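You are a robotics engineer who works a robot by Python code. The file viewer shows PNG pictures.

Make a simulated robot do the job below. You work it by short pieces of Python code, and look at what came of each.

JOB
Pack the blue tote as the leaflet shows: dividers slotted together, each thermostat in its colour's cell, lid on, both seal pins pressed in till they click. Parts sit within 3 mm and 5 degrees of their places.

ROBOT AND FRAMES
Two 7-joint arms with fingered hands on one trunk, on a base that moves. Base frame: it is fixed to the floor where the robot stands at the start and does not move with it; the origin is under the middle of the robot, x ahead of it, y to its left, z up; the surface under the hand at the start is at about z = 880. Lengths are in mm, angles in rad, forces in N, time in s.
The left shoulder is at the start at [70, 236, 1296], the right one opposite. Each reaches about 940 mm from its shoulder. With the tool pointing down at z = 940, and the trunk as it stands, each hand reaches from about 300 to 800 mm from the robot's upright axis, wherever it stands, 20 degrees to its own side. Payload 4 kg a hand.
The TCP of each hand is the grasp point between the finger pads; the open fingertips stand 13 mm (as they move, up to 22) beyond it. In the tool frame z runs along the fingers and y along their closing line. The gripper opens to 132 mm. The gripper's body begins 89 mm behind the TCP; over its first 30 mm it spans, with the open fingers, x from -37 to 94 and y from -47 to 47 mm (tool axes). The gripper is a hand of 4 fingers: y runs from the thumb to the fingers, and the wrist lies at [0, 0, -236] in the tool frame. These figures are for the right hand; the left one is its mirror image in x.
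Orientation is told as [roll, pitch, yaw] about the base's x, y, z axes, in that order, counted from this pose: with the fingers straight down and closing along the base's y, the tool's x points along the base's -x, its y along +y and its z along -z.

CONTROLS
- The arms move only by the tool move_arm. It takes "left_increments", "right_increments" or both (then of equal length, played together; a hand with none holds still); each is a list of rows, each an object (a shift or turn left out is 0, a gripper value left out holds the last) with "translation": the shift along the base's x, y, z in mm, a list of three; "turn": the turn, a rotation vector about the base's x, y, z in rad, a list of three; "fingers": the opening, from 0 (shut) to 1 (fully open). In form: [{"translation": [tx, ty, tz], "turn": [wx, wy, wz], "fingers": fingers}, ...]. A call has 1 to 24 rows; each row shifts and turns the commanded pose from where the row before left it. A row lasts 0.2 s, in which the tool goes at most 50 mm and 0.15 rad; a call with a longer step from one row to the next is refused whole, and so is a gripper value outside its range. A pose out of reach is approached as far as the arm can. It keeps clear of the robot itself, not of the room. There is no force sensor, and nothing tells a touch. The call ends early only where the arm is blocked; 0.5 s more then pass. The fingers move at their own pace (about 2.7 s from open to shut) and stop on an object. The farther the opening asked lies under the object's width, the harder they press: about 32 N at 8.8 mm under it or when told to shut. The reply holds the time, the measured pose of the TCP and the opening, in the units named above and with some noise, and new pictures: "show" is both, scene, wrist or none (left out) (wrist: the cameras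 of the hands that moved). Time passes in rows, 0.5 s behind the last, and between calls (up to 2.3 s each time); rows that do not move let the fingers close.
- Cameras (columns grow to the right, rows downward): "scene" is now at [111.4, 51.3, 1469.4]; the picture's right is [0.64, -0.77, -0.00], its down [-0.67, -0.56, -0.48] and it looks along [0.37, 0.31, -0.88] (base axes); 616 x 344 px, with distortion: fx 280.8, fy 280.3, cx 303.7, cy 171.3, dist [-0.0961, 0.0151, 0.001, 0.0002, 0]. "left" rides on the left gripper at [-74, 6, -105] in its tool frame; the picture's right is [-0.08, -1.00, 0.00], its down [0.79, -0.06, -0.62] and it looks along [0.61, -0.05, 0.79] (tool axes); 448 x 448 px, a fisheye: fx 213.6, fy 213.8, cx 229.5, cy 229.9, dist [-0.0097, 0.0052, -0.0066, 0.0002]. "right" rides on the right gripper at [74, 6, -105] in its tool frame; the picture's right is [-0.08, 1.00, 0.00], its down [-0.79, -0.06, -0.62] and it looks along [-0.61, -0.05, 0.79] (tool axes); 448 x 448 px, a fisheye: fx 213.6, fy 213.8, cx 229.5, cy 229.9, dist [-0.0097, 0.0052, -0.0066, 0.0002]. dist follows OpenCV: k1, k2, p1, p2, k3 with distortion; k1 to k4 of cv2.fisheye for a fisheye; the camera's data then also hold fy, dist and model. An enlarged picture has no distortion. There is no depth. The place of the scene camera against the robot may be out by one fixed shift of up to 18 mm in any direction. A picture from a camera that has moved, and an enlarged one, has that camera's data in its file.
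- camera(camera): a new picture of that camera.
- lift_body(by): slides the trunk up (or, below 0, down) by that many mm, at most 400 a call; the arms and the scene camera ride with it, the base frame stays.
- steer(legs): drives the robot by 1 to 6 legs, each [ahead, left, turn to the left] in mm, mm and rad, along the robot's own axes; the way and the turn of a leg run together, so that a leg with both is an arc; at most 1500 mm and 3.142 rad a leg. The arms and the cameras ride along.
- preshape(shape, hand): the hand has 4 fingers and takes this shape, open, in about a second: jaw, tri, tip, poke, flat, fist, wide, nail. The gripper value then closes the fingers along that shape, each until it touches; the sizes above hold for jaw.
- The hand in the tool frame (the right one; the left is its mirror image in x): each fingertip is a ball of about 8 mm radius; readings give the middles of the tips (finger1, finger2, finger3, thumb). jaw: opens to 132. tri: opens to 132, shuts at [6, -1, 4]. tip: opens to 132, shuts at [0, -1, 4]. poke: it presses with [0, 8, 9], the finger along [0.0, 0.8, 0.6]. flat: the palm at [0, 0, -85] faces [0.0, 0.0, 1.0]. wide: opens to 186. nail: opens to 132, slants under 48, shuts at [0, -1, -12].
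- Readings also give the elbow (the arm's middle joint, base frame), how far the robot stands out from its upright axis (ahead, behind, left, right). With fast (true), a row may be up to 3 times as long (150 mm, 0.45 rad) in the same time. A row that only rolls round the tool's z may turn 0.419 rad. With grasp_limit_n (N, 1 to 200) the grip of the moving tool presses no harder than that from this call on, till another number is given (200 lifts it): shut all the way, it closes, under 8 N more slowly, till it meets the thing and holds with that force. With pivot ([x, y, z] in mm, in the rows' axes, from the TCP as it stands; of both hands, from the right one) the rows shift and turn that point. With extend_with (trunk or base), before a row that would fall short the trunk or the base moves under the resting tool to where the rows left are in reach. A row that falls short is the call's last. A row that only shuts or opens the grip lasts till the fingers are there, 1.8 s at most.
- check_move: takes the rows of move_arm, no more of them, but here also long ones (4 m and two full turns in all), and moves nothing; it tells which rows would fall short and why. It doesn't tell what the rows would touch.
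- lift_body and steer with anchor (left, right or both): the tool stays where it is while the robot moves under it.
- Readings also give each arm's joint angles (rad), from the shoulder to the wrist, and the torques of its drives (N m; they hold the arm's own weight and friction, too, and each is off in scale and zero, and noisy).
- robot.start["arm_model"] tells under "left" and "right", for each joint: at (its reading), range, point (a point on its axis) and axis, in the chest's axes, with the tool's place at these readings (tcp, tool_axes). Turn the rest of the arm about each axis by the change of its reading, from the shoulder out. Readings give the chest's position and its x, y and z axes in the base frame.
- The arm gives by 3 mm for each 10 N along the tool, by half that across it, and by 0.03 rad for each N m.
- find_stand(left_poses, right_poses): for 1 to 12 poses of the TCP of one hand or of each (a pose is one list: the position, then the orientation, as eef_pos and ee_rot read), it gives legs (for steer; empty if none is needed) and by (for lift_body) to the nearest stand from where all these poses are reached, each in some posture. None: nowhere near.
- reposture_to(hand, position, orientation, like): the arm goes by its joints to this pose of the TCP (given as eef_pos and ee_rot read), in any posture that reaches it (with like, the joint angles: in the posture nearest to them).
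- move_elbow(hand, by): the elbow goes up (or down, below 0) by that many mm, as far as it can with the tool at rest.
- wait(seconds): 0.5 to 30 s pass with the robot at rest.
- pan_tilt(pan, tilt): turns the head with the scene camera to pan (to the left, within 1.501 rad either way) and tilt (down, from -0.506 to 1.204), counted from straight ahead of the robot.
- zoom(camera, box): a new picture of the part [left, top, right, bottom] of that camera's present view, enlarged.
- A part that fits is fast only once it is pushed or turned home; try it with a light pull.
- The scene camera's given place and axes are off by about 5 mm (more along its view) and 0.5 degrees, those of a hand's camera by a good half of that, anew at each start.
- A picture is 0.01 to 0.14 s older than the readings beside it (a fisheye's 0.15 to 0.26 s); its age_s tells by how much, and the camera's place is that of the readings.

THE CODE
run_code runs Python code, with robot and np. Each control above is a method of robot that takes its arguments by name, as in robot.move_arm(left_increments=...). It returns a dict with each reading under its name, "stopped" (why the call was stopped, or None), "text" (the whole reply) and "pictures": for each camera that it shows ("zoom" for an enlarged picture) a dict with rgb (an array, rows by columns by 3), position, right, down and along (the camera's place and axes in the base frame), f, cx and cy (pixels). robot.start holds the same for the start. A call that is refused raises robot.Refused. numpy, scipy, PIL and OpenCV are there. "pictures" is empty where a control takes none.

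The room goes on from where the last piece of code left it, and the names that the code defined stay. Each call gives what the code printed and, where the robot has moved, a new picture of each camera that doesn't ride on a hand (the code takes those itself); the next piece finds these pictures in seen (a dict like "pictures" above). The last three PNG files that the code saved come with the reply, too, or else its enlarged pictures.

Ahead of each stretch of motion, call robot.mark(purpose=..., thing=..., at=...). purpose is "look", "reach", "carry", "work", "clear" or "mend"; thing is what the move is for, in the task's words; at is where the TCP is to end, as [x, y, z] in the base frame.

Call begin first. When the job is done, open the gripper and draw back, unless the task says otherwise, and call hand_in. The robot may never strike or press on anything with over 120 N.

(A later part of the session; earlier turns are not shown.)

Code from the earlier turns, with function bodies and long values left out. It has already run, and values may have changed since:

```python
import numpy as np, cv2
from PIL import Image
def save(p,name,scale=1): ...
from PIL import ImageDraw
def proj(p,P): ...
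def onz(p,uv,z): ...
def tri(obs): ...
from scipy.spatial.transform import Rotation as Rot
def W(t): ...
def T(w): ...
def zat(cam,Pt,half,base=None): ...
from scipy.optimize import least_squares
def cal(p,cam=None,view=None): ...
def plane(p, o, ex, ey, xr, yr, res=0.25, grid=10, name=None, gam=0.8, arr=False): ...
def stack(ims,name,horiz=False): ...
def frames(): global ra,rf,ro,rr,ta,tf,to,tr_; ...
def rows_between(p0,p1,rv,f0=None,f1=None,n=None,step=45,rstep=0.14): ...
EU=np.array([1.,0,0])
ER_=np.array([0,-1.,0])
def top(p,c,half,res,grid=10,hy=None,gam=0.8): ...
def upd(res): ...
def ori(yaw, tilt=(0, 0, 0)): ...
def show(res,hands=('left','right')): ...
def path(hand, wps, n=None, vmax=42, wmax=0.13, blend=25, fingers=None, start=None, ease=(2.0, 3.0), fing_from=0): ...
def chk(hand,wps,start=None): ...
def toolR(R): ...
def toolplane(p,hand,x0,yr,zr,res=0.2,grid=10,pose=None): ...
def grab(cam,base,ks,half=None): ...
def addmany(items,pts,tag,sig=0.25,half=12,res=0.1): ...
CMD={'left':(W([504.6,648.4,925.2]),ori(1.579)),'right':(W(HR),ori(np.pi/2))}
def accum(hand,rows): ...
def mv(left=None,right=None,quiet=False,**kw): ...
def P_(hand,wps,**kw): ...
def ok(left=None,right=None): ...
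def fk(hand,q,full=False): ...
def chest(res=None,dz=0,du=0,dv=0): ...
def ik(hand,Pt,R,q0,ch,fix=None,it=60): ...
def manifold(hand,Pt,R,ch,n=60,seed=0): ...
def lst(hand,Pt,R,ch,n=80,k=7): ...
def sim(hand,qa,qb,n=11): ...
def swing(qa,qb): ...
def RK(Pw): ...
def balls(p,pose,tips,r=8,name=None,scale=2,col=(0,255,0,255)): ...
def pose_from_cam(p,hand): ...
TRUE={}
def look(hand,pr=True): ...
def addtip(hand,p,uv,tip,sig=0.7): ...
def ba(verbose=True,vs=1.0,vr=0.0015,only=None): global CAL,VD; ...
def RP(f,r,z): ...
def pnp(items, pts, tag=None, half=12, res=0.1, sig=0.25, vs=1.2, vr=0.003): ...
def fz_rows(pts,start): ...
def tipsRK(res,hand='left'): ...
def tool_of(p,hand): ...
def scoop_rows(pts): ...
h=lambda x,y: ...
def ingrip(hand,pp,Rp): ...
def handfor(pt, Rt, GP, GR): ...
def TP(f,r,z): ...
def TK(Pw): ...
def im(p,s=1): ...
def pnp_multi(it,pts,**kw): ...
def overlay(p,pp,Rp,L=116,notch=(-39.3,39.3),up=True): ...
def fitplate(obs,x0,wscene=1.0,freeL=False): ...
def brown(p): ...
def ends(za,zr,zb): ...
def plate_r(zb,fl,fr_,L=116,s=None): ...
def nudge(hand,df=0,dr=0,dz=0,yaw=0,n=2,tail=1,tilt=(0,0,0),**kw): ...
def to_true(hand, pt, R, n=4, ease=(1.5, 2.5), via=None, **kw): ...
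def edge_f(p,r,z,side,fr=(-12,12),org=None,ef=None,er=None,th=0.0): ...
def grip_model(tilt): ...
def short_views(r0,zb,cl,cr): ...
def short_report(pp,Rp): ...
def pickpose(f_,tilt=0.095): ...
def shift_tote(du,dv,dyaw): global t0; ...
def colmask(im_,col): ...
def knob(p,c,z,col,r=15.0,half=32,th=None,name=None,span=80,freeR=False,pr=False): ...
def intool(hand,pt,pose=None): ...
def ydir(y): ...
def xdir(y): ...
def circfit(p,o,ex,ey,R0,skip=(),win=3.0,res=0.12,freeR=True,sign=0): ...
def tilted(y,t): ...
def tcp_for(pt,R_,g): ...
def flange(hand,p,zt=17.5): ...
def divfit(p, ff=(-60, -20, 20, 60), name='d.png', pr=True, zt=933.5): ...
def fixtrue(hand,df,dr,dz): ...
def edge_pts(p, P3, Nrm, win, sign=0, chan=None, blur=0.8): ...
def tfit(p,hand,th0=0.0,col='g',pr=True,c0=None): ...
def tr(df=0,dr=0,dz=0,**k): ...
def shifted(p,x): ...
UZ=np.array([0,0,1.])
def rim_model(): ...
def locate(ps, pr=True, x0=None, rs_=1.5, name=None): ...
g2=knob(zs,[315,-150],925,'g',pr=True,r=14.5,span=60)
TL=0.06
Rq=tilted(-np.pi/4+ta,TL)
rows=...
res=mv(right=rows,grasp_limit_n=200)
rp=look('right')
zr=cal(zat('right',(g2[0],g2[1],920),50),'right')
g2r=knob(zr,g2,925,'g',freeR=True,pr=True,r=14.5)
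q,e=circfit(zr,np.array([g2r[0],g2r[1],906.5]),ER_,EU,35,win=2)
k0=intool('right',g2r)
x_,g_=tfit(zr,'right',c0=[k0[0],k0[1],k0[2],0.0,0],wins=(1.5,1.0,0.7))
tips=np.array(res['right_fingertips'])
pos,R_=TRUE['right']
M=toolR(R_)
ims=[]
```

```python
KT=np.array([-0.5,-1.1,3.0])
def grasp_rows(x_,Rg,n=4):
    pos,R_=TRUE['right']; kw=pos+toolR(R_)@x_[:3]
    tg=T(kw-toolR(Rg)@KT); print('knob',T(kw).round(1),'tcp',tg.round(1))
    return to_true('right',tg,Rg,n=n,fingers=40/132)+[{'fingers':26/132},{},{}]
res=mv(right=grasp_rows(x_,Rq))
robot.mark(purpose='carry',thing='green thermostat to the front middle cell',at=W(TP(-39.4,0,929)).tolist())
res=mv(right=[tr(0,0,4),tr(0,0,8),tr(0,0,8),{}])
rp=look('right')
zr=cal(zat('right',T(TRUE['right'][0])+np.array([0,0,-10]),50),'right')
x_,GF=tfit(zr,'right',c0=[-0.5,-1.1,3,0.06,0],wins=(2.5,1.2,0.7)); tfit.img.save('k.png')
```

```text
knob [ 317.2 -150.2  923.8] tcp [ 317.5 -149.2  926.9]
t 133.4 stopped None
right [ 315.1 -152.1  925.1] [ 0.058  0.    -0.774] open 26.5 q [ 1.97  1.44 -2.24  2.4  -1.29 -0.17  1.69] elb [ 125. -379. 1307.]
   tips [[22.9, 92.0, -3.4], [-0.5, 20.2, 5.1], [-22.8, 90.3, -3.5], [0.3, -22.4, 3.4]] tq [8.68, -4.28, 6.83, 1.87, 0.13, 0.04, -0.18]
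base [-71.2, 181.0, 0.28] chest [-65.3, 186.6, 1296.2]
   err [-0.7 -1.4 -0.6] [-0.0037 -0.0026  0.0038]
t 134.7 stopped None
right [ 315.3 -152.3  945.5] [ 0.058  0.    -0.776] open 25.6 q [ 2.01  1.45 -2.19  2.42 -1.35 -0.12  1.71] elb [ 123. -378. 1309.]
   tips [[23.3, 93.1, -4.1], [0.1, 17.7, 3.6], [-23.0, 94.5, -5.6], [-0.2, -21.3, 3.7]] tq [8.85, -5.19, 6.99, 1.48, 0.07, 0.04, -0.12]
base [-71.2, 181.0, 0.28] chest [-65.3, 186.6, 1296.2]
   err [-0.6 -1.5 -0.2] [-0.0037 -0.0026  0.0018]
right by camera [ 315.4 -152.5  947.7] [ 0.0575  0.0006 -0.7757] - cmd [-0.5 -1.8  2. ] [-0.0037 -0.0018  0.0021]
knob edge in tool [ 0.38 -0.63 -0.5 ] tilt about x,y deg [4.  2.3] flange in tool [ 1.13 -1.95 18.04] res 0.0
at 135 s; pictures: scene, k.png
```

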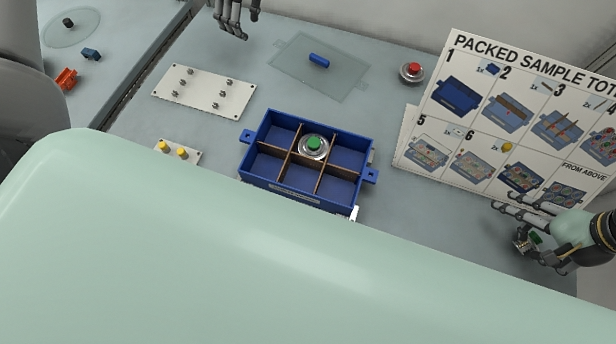

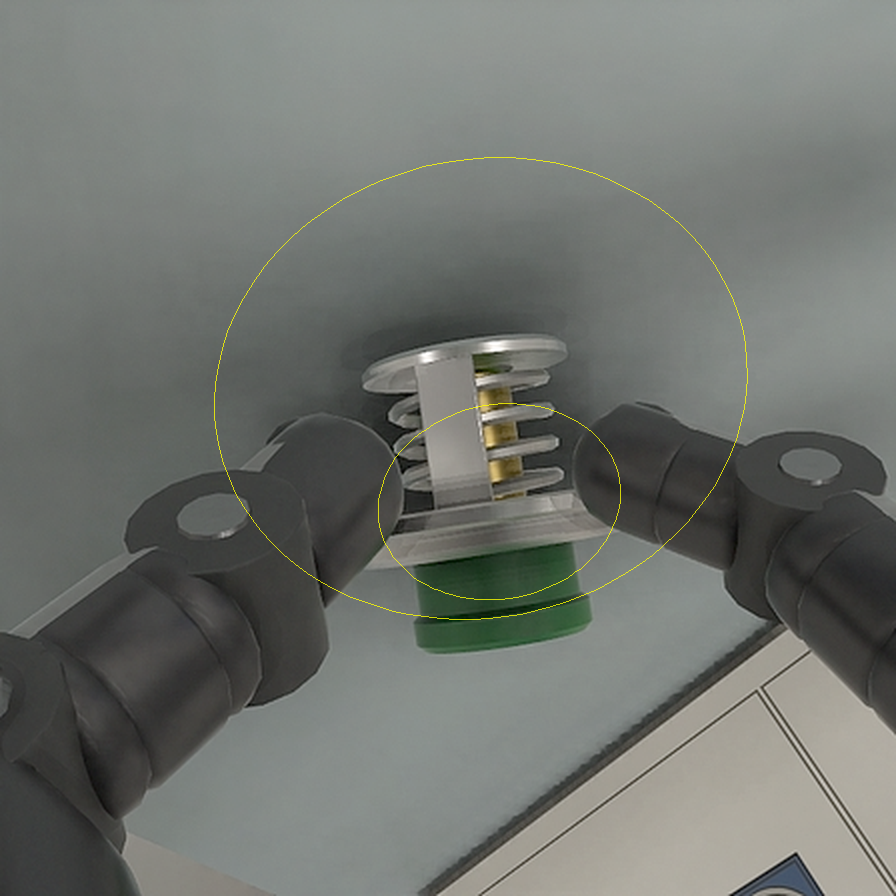

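```python
sp=robot.camera(camera='scene')['pictures']['scene']
zs=cal(zat('scene',(320,-160,905),60),'scene',view='nowscene'); save(zs,'s.png',2)
rp=look('right'); save(rp,'r.png',2)
zr=cal(zat('right',(325,-160,900),50),'right'); save(zr,'c.png',2)
```

```text
right by camera [ 315.4 -152.6  947.7] [ 0.0576  0.0004 -0.7756] - cmd [-0.5 -1.9  2. ] [-0.0037 -0.0021  0.0021]
at 135 s; pictures: s.png, r.png, c.png
```

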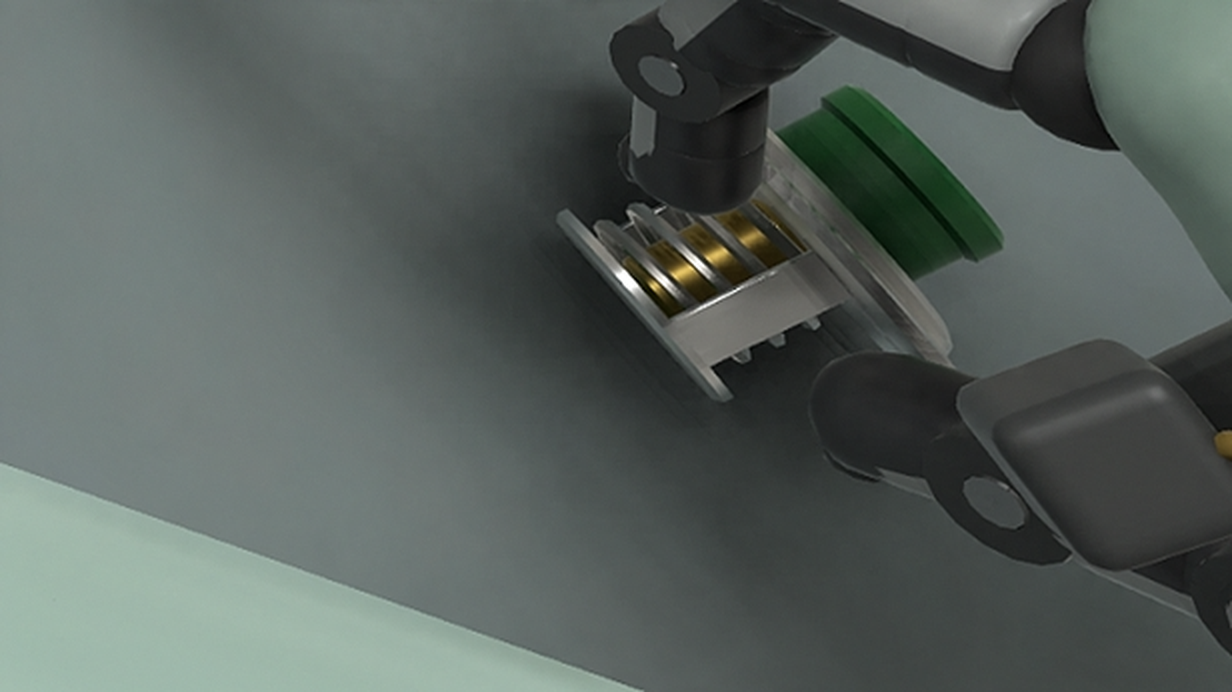

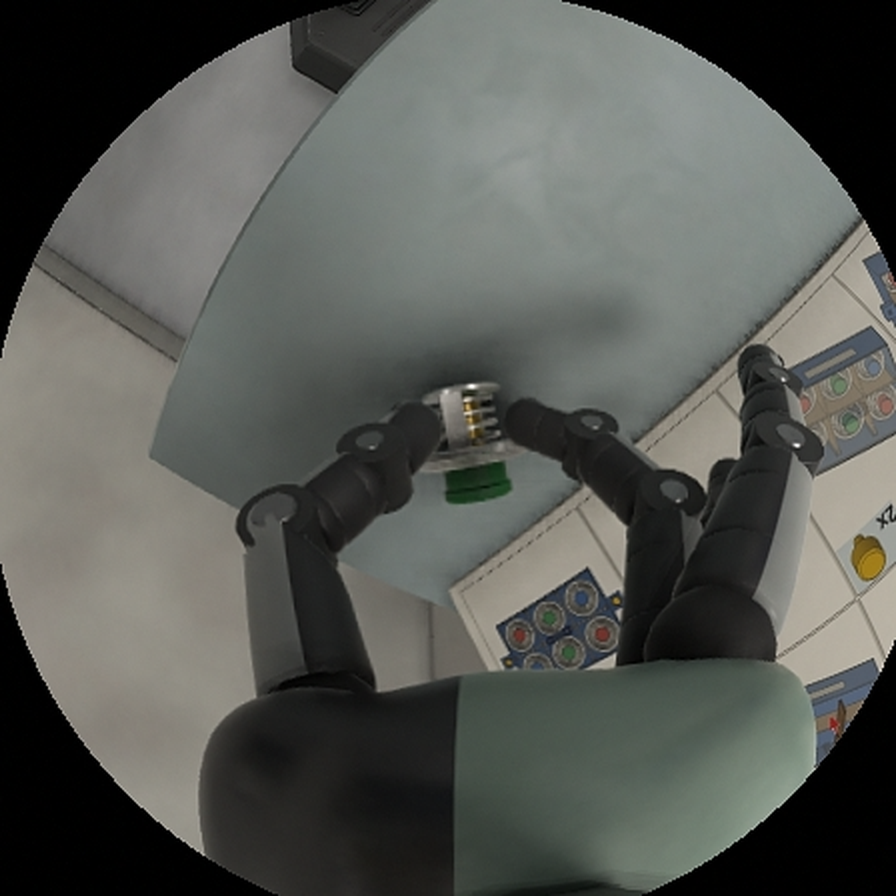

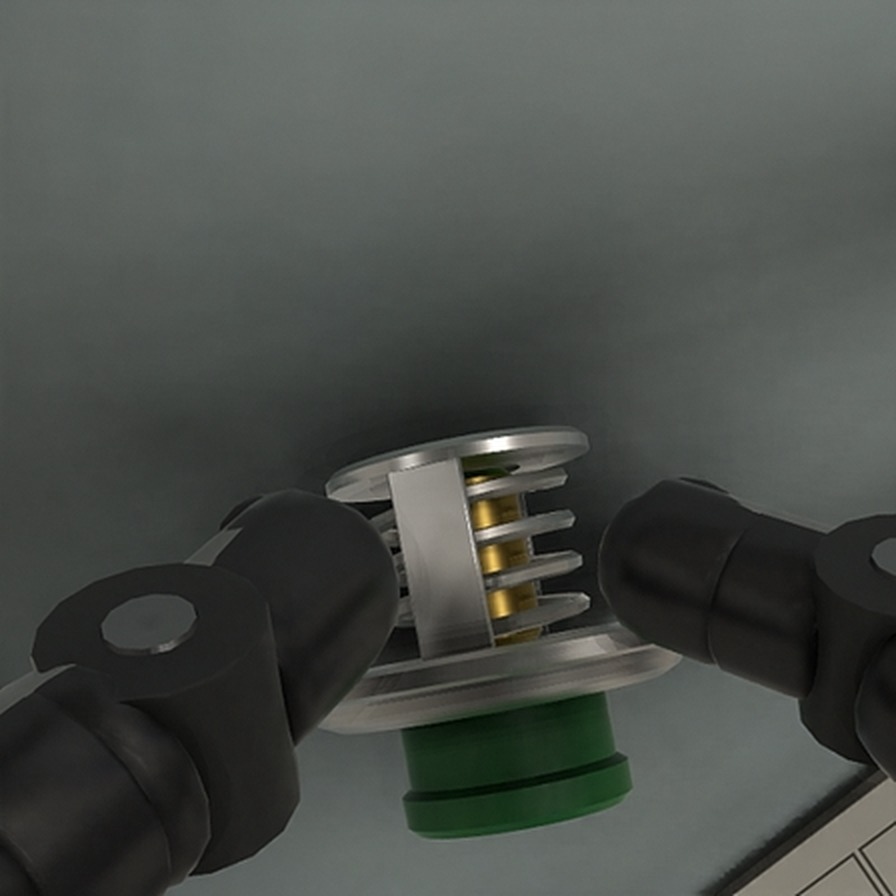

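```python
hp=lambda a:(np.array(a,float)/2-0.25)
B_=tri([(zr,hp((458.5,465.5))),(zs,hp((644,306.5)))]); H_=tri([(zr,hp((519,792))),(zs,hp((918,172)))])
print(B_,H_)
# the leaflet's bottom edge and right corner as the hand camera sees them
for q in ((450,590),(600,475),(700,385),(850,228)): print(T(onz(rp,hp(q),881)).round(1))
```

```text
(array([355.1877927 , -68.90880445, 894.67619762]), array([0.31, 0.31])) (array([383.64420493, -80.26473841, 924.04993596]), array([0.37, 0.37]))
[ 422.9 -288.9  881. ]
[ 422.  -157.7  881. ]
[419.8 -82.2 881. ]
[416.5  59.9 881. ]
at 135 s; pictures: none, as the robot has not moved
```

```python
def lying(x):
    u0,v0,az,th=x; d=np.array([np.cos(az),np.sin(az),0]); ax=d*np.sin(th)+UZ*np.cos(th); e1=d*np.cos(th)-UZ*np.sin(th); e2=np.cross(ax,e1)
    o=np.array([u0,v0,879.5])-17*e1; return o,ax,e1,e2
PROF=[(17,0),(17,2),(35,24.5),(35,26.5),(13.4,30),(13.4,40),(14.5,40),(14.5,44.2),(13.3,45.5)]
def ov(p,x):
    o,ax,e1,e2=lying(x); I=Image.fromarray(np.clip(255*(p['rgb']/255.)**0.6,0,255).astype(np.uint8)); I=I.resize((I.width*2,I.height*2),Image.LANCZOS); d=ImageDraw.Draw(I,'RGBA'); an=np.linspace(0,2*np.pi,90)
    for R,hh in PROF: d.line([tuple(q) for q in (proj(p,W(o+ax*hh+R*(np.cos(an)[:,None]*e1+np.sin(an)[:,None]*e2)))+0.5)*2],fill=(255,255,0,170))
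    return I
def rs(x):
    o,ax,e1,e2=lying(x[:4]); r_=[]
    for p,a,b,w in ((zr,(458.5,465.5),(519,792),1),(zs,(644,306.5),(918,172),0.3)):
        r_+=list((proj(p,W(o+ax*1))[0]-hp(a))*w)+list((proj(p,W(o+ax*42.1))[0]-hp(b))*w)
    return np.array(r_+[(x[3]-np.radians(55))*100])
s_=least_squares(rs,[330,-162,-0.7,0.96]); XL=s_.x; print(XL,np.degrees(XL[2:]),s_.fun.round(1))
ov(zr,XL).save('c.png'); ov(zs,XL).save('s.png')
```

```text
[ 330.50693606 -170.78253529   -0.6732113     0.95529787] [-38.57216617  54.7345364 ] [ 0.3  2.4 -1.1 -2.6  0.4 -1.  -2.4 -0.7 -0.5]
at 135 s; pictures: c.png, s.png
```

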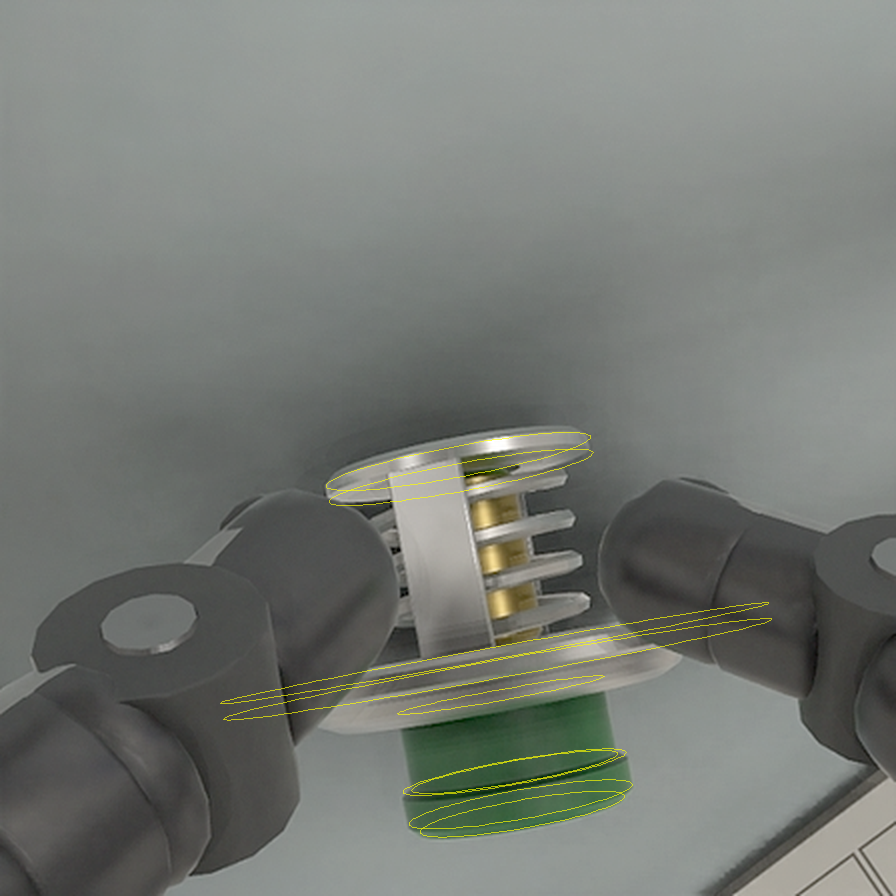

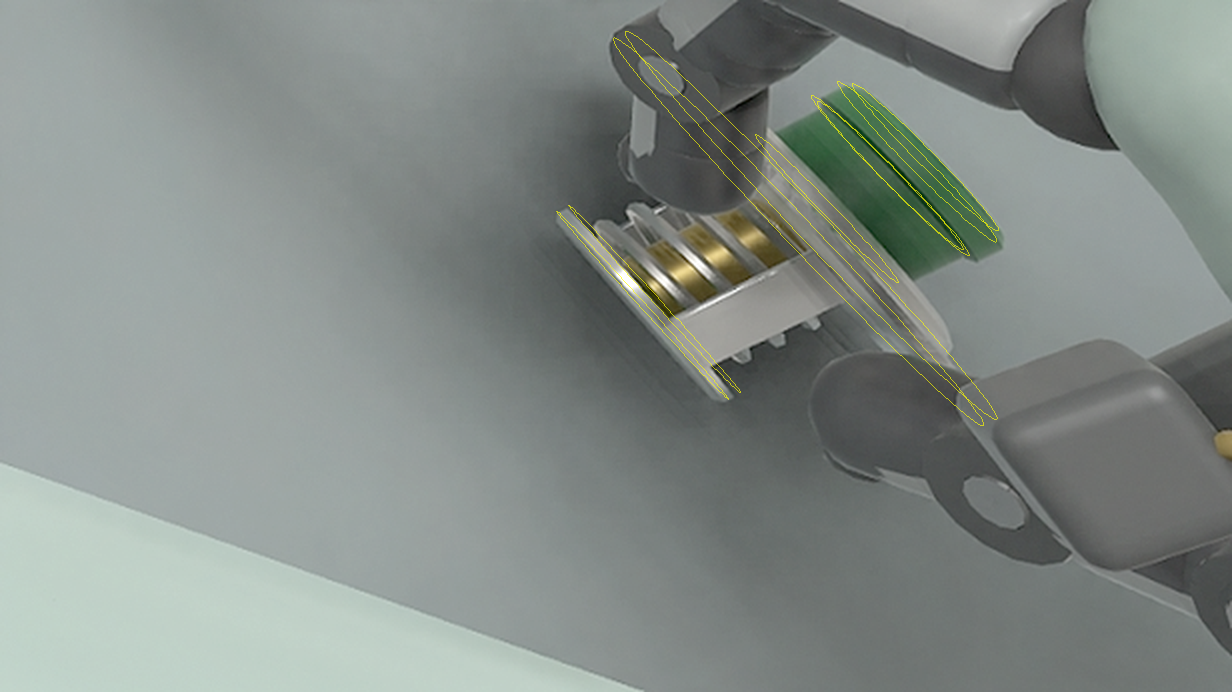

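```python
o,ax,e1,e2=lying(XL); pin_=o+ax*40; print(pin_)
PT=np.array([-0.5,-1.1,6.7]); Rm_=tilted(XL[2],0.05)
tg=tcp_for(pin_,Rm_,PT); print(tg)
robot.mark(purpose='mend',thing='green thermostat that tipped over',at=W(tg).tolist())
rows=path('right',[((318,-155,960),None),(tg+np.array([0,0,32]),Rm_),(tg+np.array([0,0,1]),Rm_)],start=TRUE['right'],blend=14,n=8,fingers=44/132)+[{},{}]
assert ok(right=rows)
res=mv(right=rows,grasp_limit_n=8)
rp=look('right')
zr=cal(zat('right',pin_,45),'right'); I=ov(zr,XL); I.save('c.png')
zs=cal(zat('scene',pin_,50),'scene',view='nowscene'); ov(zs,XL).save('s.png')
print(intool('right',pin_))
```

```text
[ 348.36707968 -185.02590069  916.47488083]
[ 348.45237523 -184.11702148  923.22148466]
t 137.3 stopped None
right [ 347.  -183.2  922.3] [ 0.047  0.005 -0.674] open 43.3 q [ 1.94  1.43 -2.19  2.24 -1.28 -0.11  1.45] elb [ 132. -378. 1307.]
   tips [[22.2, 100.7, -9.9], [-0.3, 29.9, 5.6], [-22.1, 101.5, -11.2], [0.3, -31.6, 4.2]] tq [8.98, -4.85, 7.65, 1.19, 0.05, 0.08, -0.16]
base [-71.2, 181.0, 0.28] chest [-65.3, 186.5, 1296.2]
   err [-2.  -1.   0.1] [-0.0027  0.0033  0.0014]
right by camera [ 348.1 -184.3  924. ] [ 0.0462  0.0056 -0.6705] - cmd [-0.8 -2.   1.8] [-0.003   0.0043  0.0049]
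[-0.68229064 -0.79591718  7.52359851]
at 137 s; pictures: scene, c.png, s.png
```

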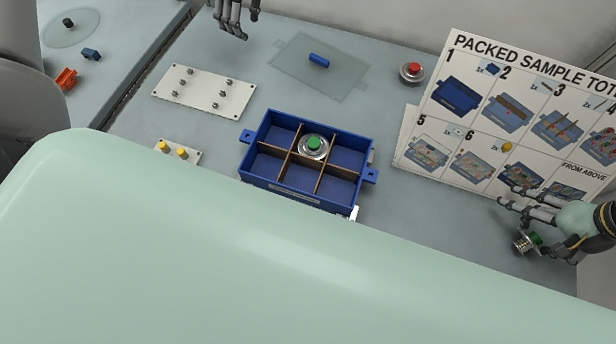

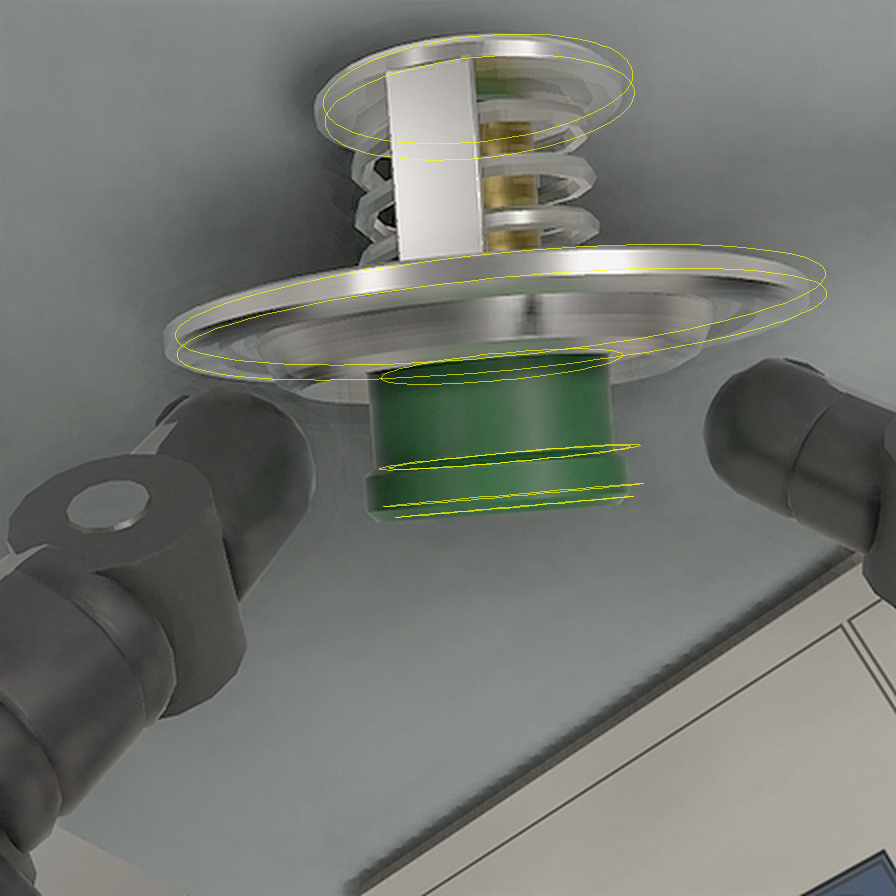

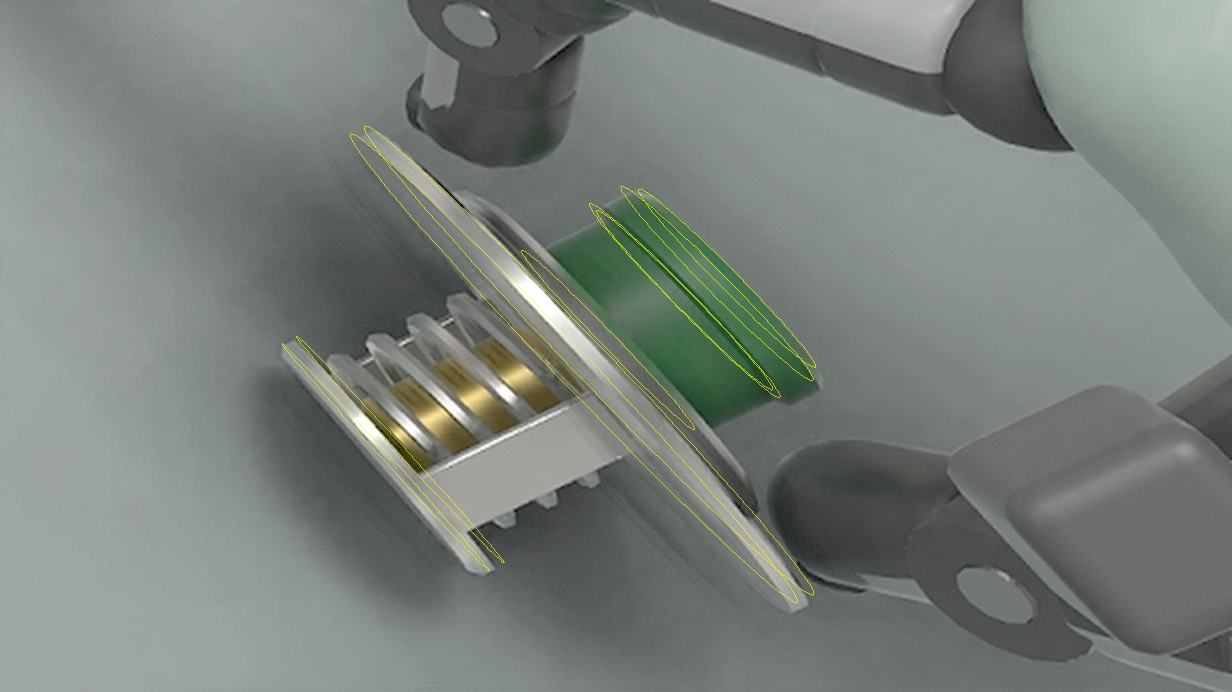

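```python
d_=ax*1.0-ydir(XL[2])*1.2
rows=[{'translation':W(d_).tolist(),'fingers':22/132},{'fingers':22/132},{},{},{},{},{}]
res=mv(right=rows,grasp_limit_n=8)
rp=look('right')
zr=cal(zat('right',pin_,45),'right'); save(zr,'c.png',2)
zs=cal(zat('scene',pin_,50),'scene',view='nowscene'); save(zs,'s.png',2)
```

```text
t 139.2 stopped None
right [ 347.  -185.2  923.6] [ 0.046  0.005 -0.673] open 27.5 q [ 1.94  1.43 -2.19  2.24 -1.28 -0.11  1.44] elb [ 132. -378. 1307.]
   tips [[22.6, 88.6, -1.6], [0.1, 19.1, 3.9], [-21.9, 87.4, -1.5], [-0.1, -22.0, 2.6]] tq [9.42, -4.34, 7.67, 1.47, 0.09, 0.01, -0.16]
base [-71.2, 181.0, 0.28] chest [-65.2, 186.6, 1296.2]
   err [-1.8 -1.5  0.8] [-0.0035  0.004   0.0024]
right by camera [ 347.9 -185.4  924.4] [ 0.0471  0.0038 -0.6719] - cmd [-1.  -1.8  1.6] [-0.0034  0.0024  0.0034]
at 139 s; pictures: scene, c.png, s.png
```

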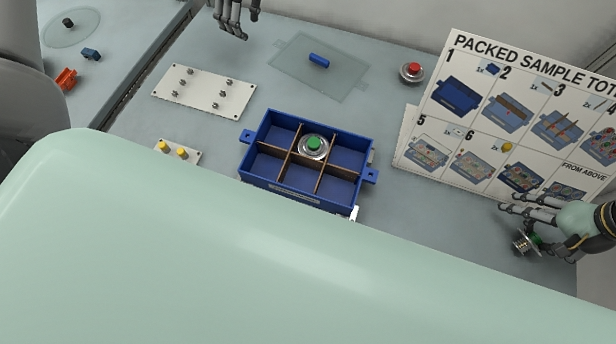

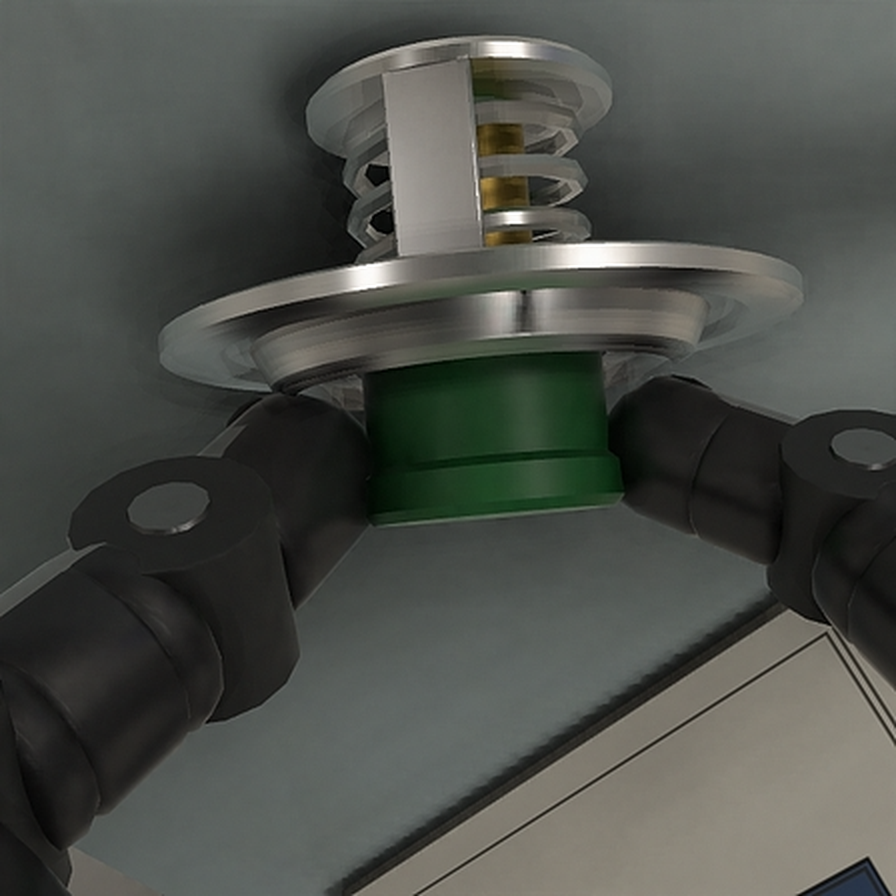

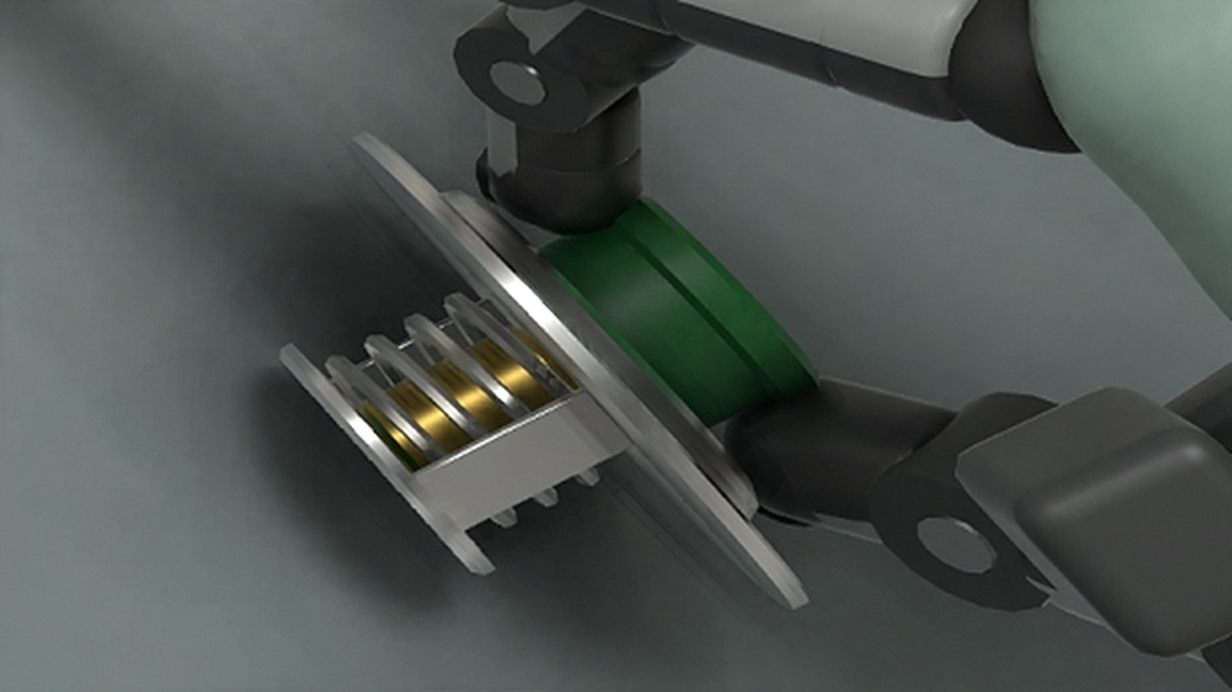

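```python
dz_=np.array([np.cos(XL[2]),np.sin(XL[2]),0])
al=np.radians([31.7,28,21,12,3,-6,-14,-20,-23]); pts=np.array([dz_*43.5*np.sin(a)+UZ*(43.5*np.cos(a)-(0.6 if i>1 else 0)) for i,a in enumerate(al)])
rows=[{'translation':W(d).tolist()} for d in np.diff(pts,axis=0)]+[{},{}]
res=mv(right=rows)
rp=look('right')
zr=cal(zat('right',T(TRUE['right'][0])+np.array([0,0,-12]),50),'right')
x_,GF=tfit(zr,'right',c0=[0,-1.1,3.5,0.05,0],wins=(2.5,1.2,0.7)); tfit.img.save('k.png')
zs=cal(zat('scene',T(TRUE['right'][0])+np.array([0,0,-20]),50),'scene',view='nowscene'); save(zs,'s.png',2)
```

```text
t 141.3 stopped None
right [ 315.7 -162.5  925.4] [ 0.046  0.003 -0.673] open 27.8 q [ 1.92  1.45 -2.18  2.37 -1.31 -0.15  1.55] elb [ 126. -380. 1303.]
   tips [[22.8, 77.4, 2.6], [0.1, 19.1, 3.9], [-23.3, 77.9, 4.3], [-0.1, -22.0, 2.6]] tq [8.2, -4.61, 7.06, 1.56, 0.18, 0.07, -0.19]
base [-71.2, 181.0, 0.28] chest [-65.4, 186.5, 1296.2]
   err [-2.  -3.6  0.2] [-0.0047  0.0024  0.0024]
right by camera [ 316.3 -162.1  927.5] [ 0.0477  0.0022 -0.6711] - cmd [-1.4 -3.3  2.3] [-0.0039  0.0007  0.0042]
knob edge in tool [ 0.02 -3.34 -1.56] tilt about x,y deg [-0.6  9.4] flange in tool [ 3.05 -3.16 16.79] res 0.0
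at 141 s; pictures: scene, k.png, s.png
```

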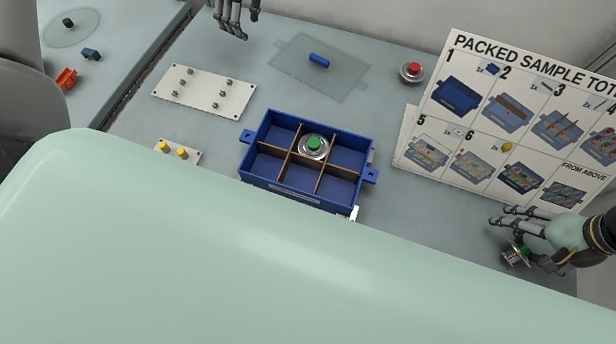

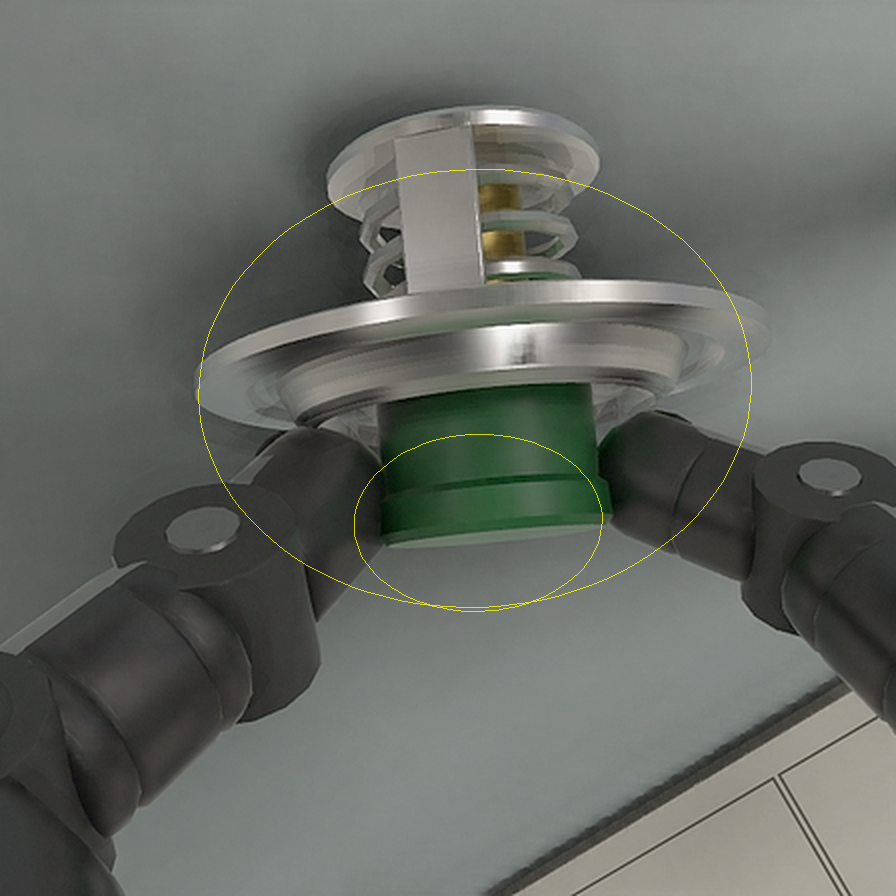

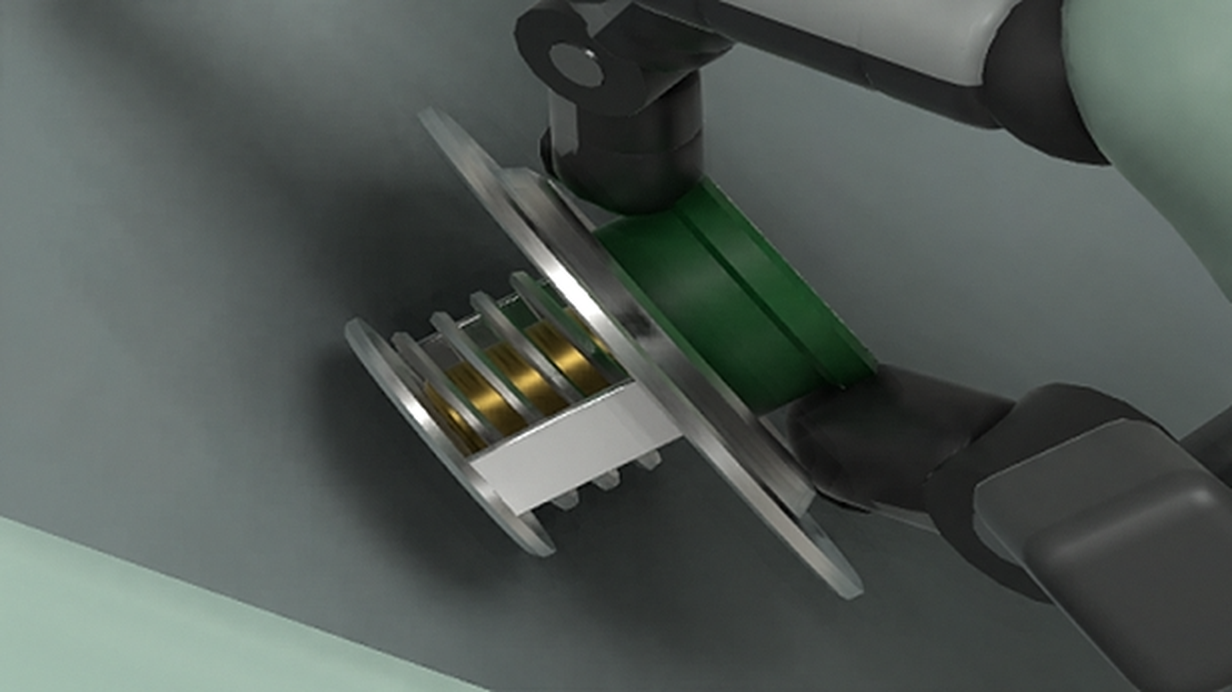

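```python
PT=np.array([0.0,-1.1,8.1]); R0t=tilted(ta,0.035)
st=tcp_for(TP(-30,0,985),R0t,PT); print(st)
robot.mark(purpose='carry',thing='green thermostat to the front middle cell',at=W(st).tolist())
rows=path('right',[((322,-158,965),None),((347,-40,985),tilted(-0.45,0.045)),((335,140,1006),tilted(-0.15,0.04)),(st+np.array([0,-20,14]),R0t),(st,R0t)],start=TRUE['right'],blend=[20,50,50,14],vmax=42)+[{},{}]
print(len(rows)); assert ok(right=rows)
res=mv(right=rows)
rp=look('right'); save(rp,'r.png',2)
zr=cal(zat('right',T(TRUE['right'][0])+np.array([0,0,-20]),80),'right'); save(zr,'c.png',2)
xx=locate([rp,zr],name='a.png')
```

```text
[318.93158048 314.35713474 993.1335314 ]
16
t 145.3 stopped None
right [319.6 315.1 991.8] [0.043 0.    0.008] open 27.6 q [ 1.9  -0.13 -1.8   1.93 -1.17  0.19  2.06] elb [ 382.   39. 1397.]
   tips [[22.8, 77.4, 2.6], [0.1, 19.1, 3.9], [-23.3, 77.9, 4.3], [-0.1, -22.0, 2.6]] tq [15.51, 4.8, 8.25, -1.02, 0.13, -0.09, -0.15]
base [-71.2, 181.0, 0.28] chest [-64.6, 189.2, 1295.7]
   err [-0.7 -2.5  0.9] [ 0.0045 -0.0018 -0.0016]
right by camera [321.7 314.6 993.9] [ 0.0429 -0.0011  0.008 ] - cmd [ 1.4 -3.1  3.1] [ 0.0044 -0.0029 -0.0015]
located: shift [-0.89  2.15  0.72] mrad [-0.7  0.5  2.6] n 318 med 0.22
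at 145 s; pictures: scene, r.png, c.png, a.png
```

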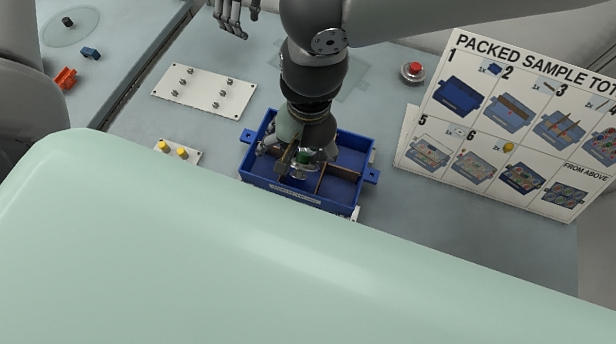

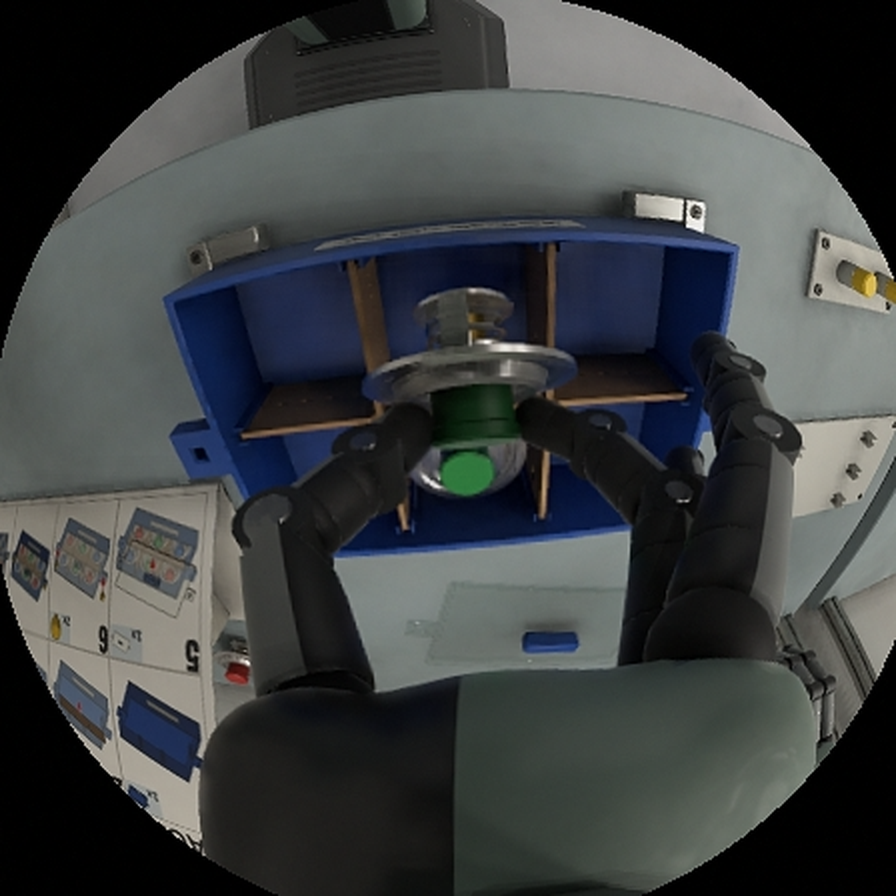

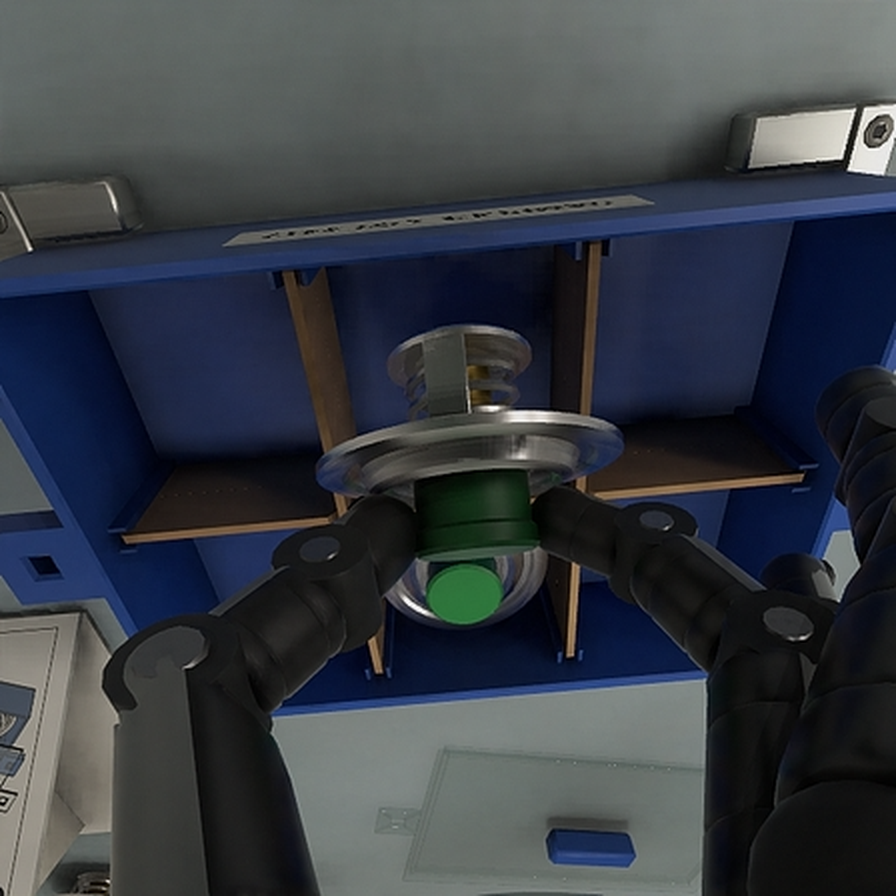

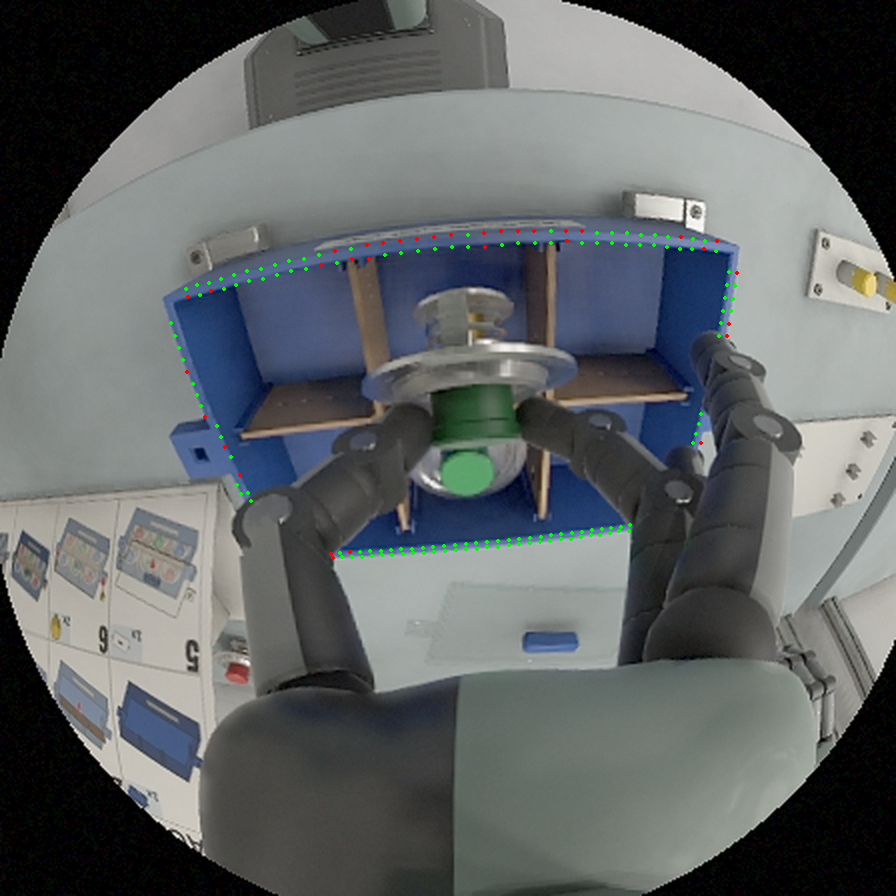

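```python
def reloc(hand,p,x):
    Rm=Rot.from_rotvec(W(x[3:]/1000.)); p_,R_=TRUE[hand]
    TRUE[hand]=(p['position']+W(x[:3])+Rm.apply(p_-p['position']),Rm*R_)
    print('tcp in tote',TK(TRUE[hand][0]).round(1),'true-cmd',T(TRUE[hand][0]-CMD[hand][0]).round(1))
def ovt(p,pt,th,tx=0.035,hand='right'):
    pos,R_=TRUE[hand]; M=toolR(R_); Q=M@Rot.from_rotvec([tx,0,0]).as_matrix()@Rot.from_rotvec([0,th,0]).as_matrix(); o=pos+M@np.array(pt)
    I=Image.fromarray(np.clip(255*(p['rgb']/255.)**0.6,0,255).astype(np.uint8)); I=I.resize((I.width*2,I.height*2),Image.LANCZOS); d=ImageDraw.Draw(I,'RGBA'); an=np.linspace(0,2*np.pi,90)
    for R,hh in PROF: d.line([tuple(q) for q in (proj(p,o+Q[:,2]*(40-hh)+R*(np.cos(an)[:,None]*Q[:,0]+np.sin(an)[:,None]*Q[:,1]))+0.5)*2],fill=(255,255,0,150))
    return I
z2=cal(zat('right',T(TRUE['right'][0]+toolR(TRUE['right'][1])@np.array([12,0,18.])),42),'right')
ovt(z2,(0,-1.1,7.5),np.radians(50)).save('c.png')
z3=shifted(zr,xx); k_=knob(z3,TP(39.4,0,0),928.0,'g',pr=True,freeR=True,r=14.5); print('green1',TK(W(k_)))
reloc('right',rp,xx)
```

```text
knob right [391.  313.3 928. ] r 14.68 n 50 med res 0.17
green1 [ 42.    1.3 928. ]
tcp in tote [-28.2  -3.3 994.6] true-cmd [ 0.4 -0.8  3.7]
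at 145 s; pictures: c.png
```

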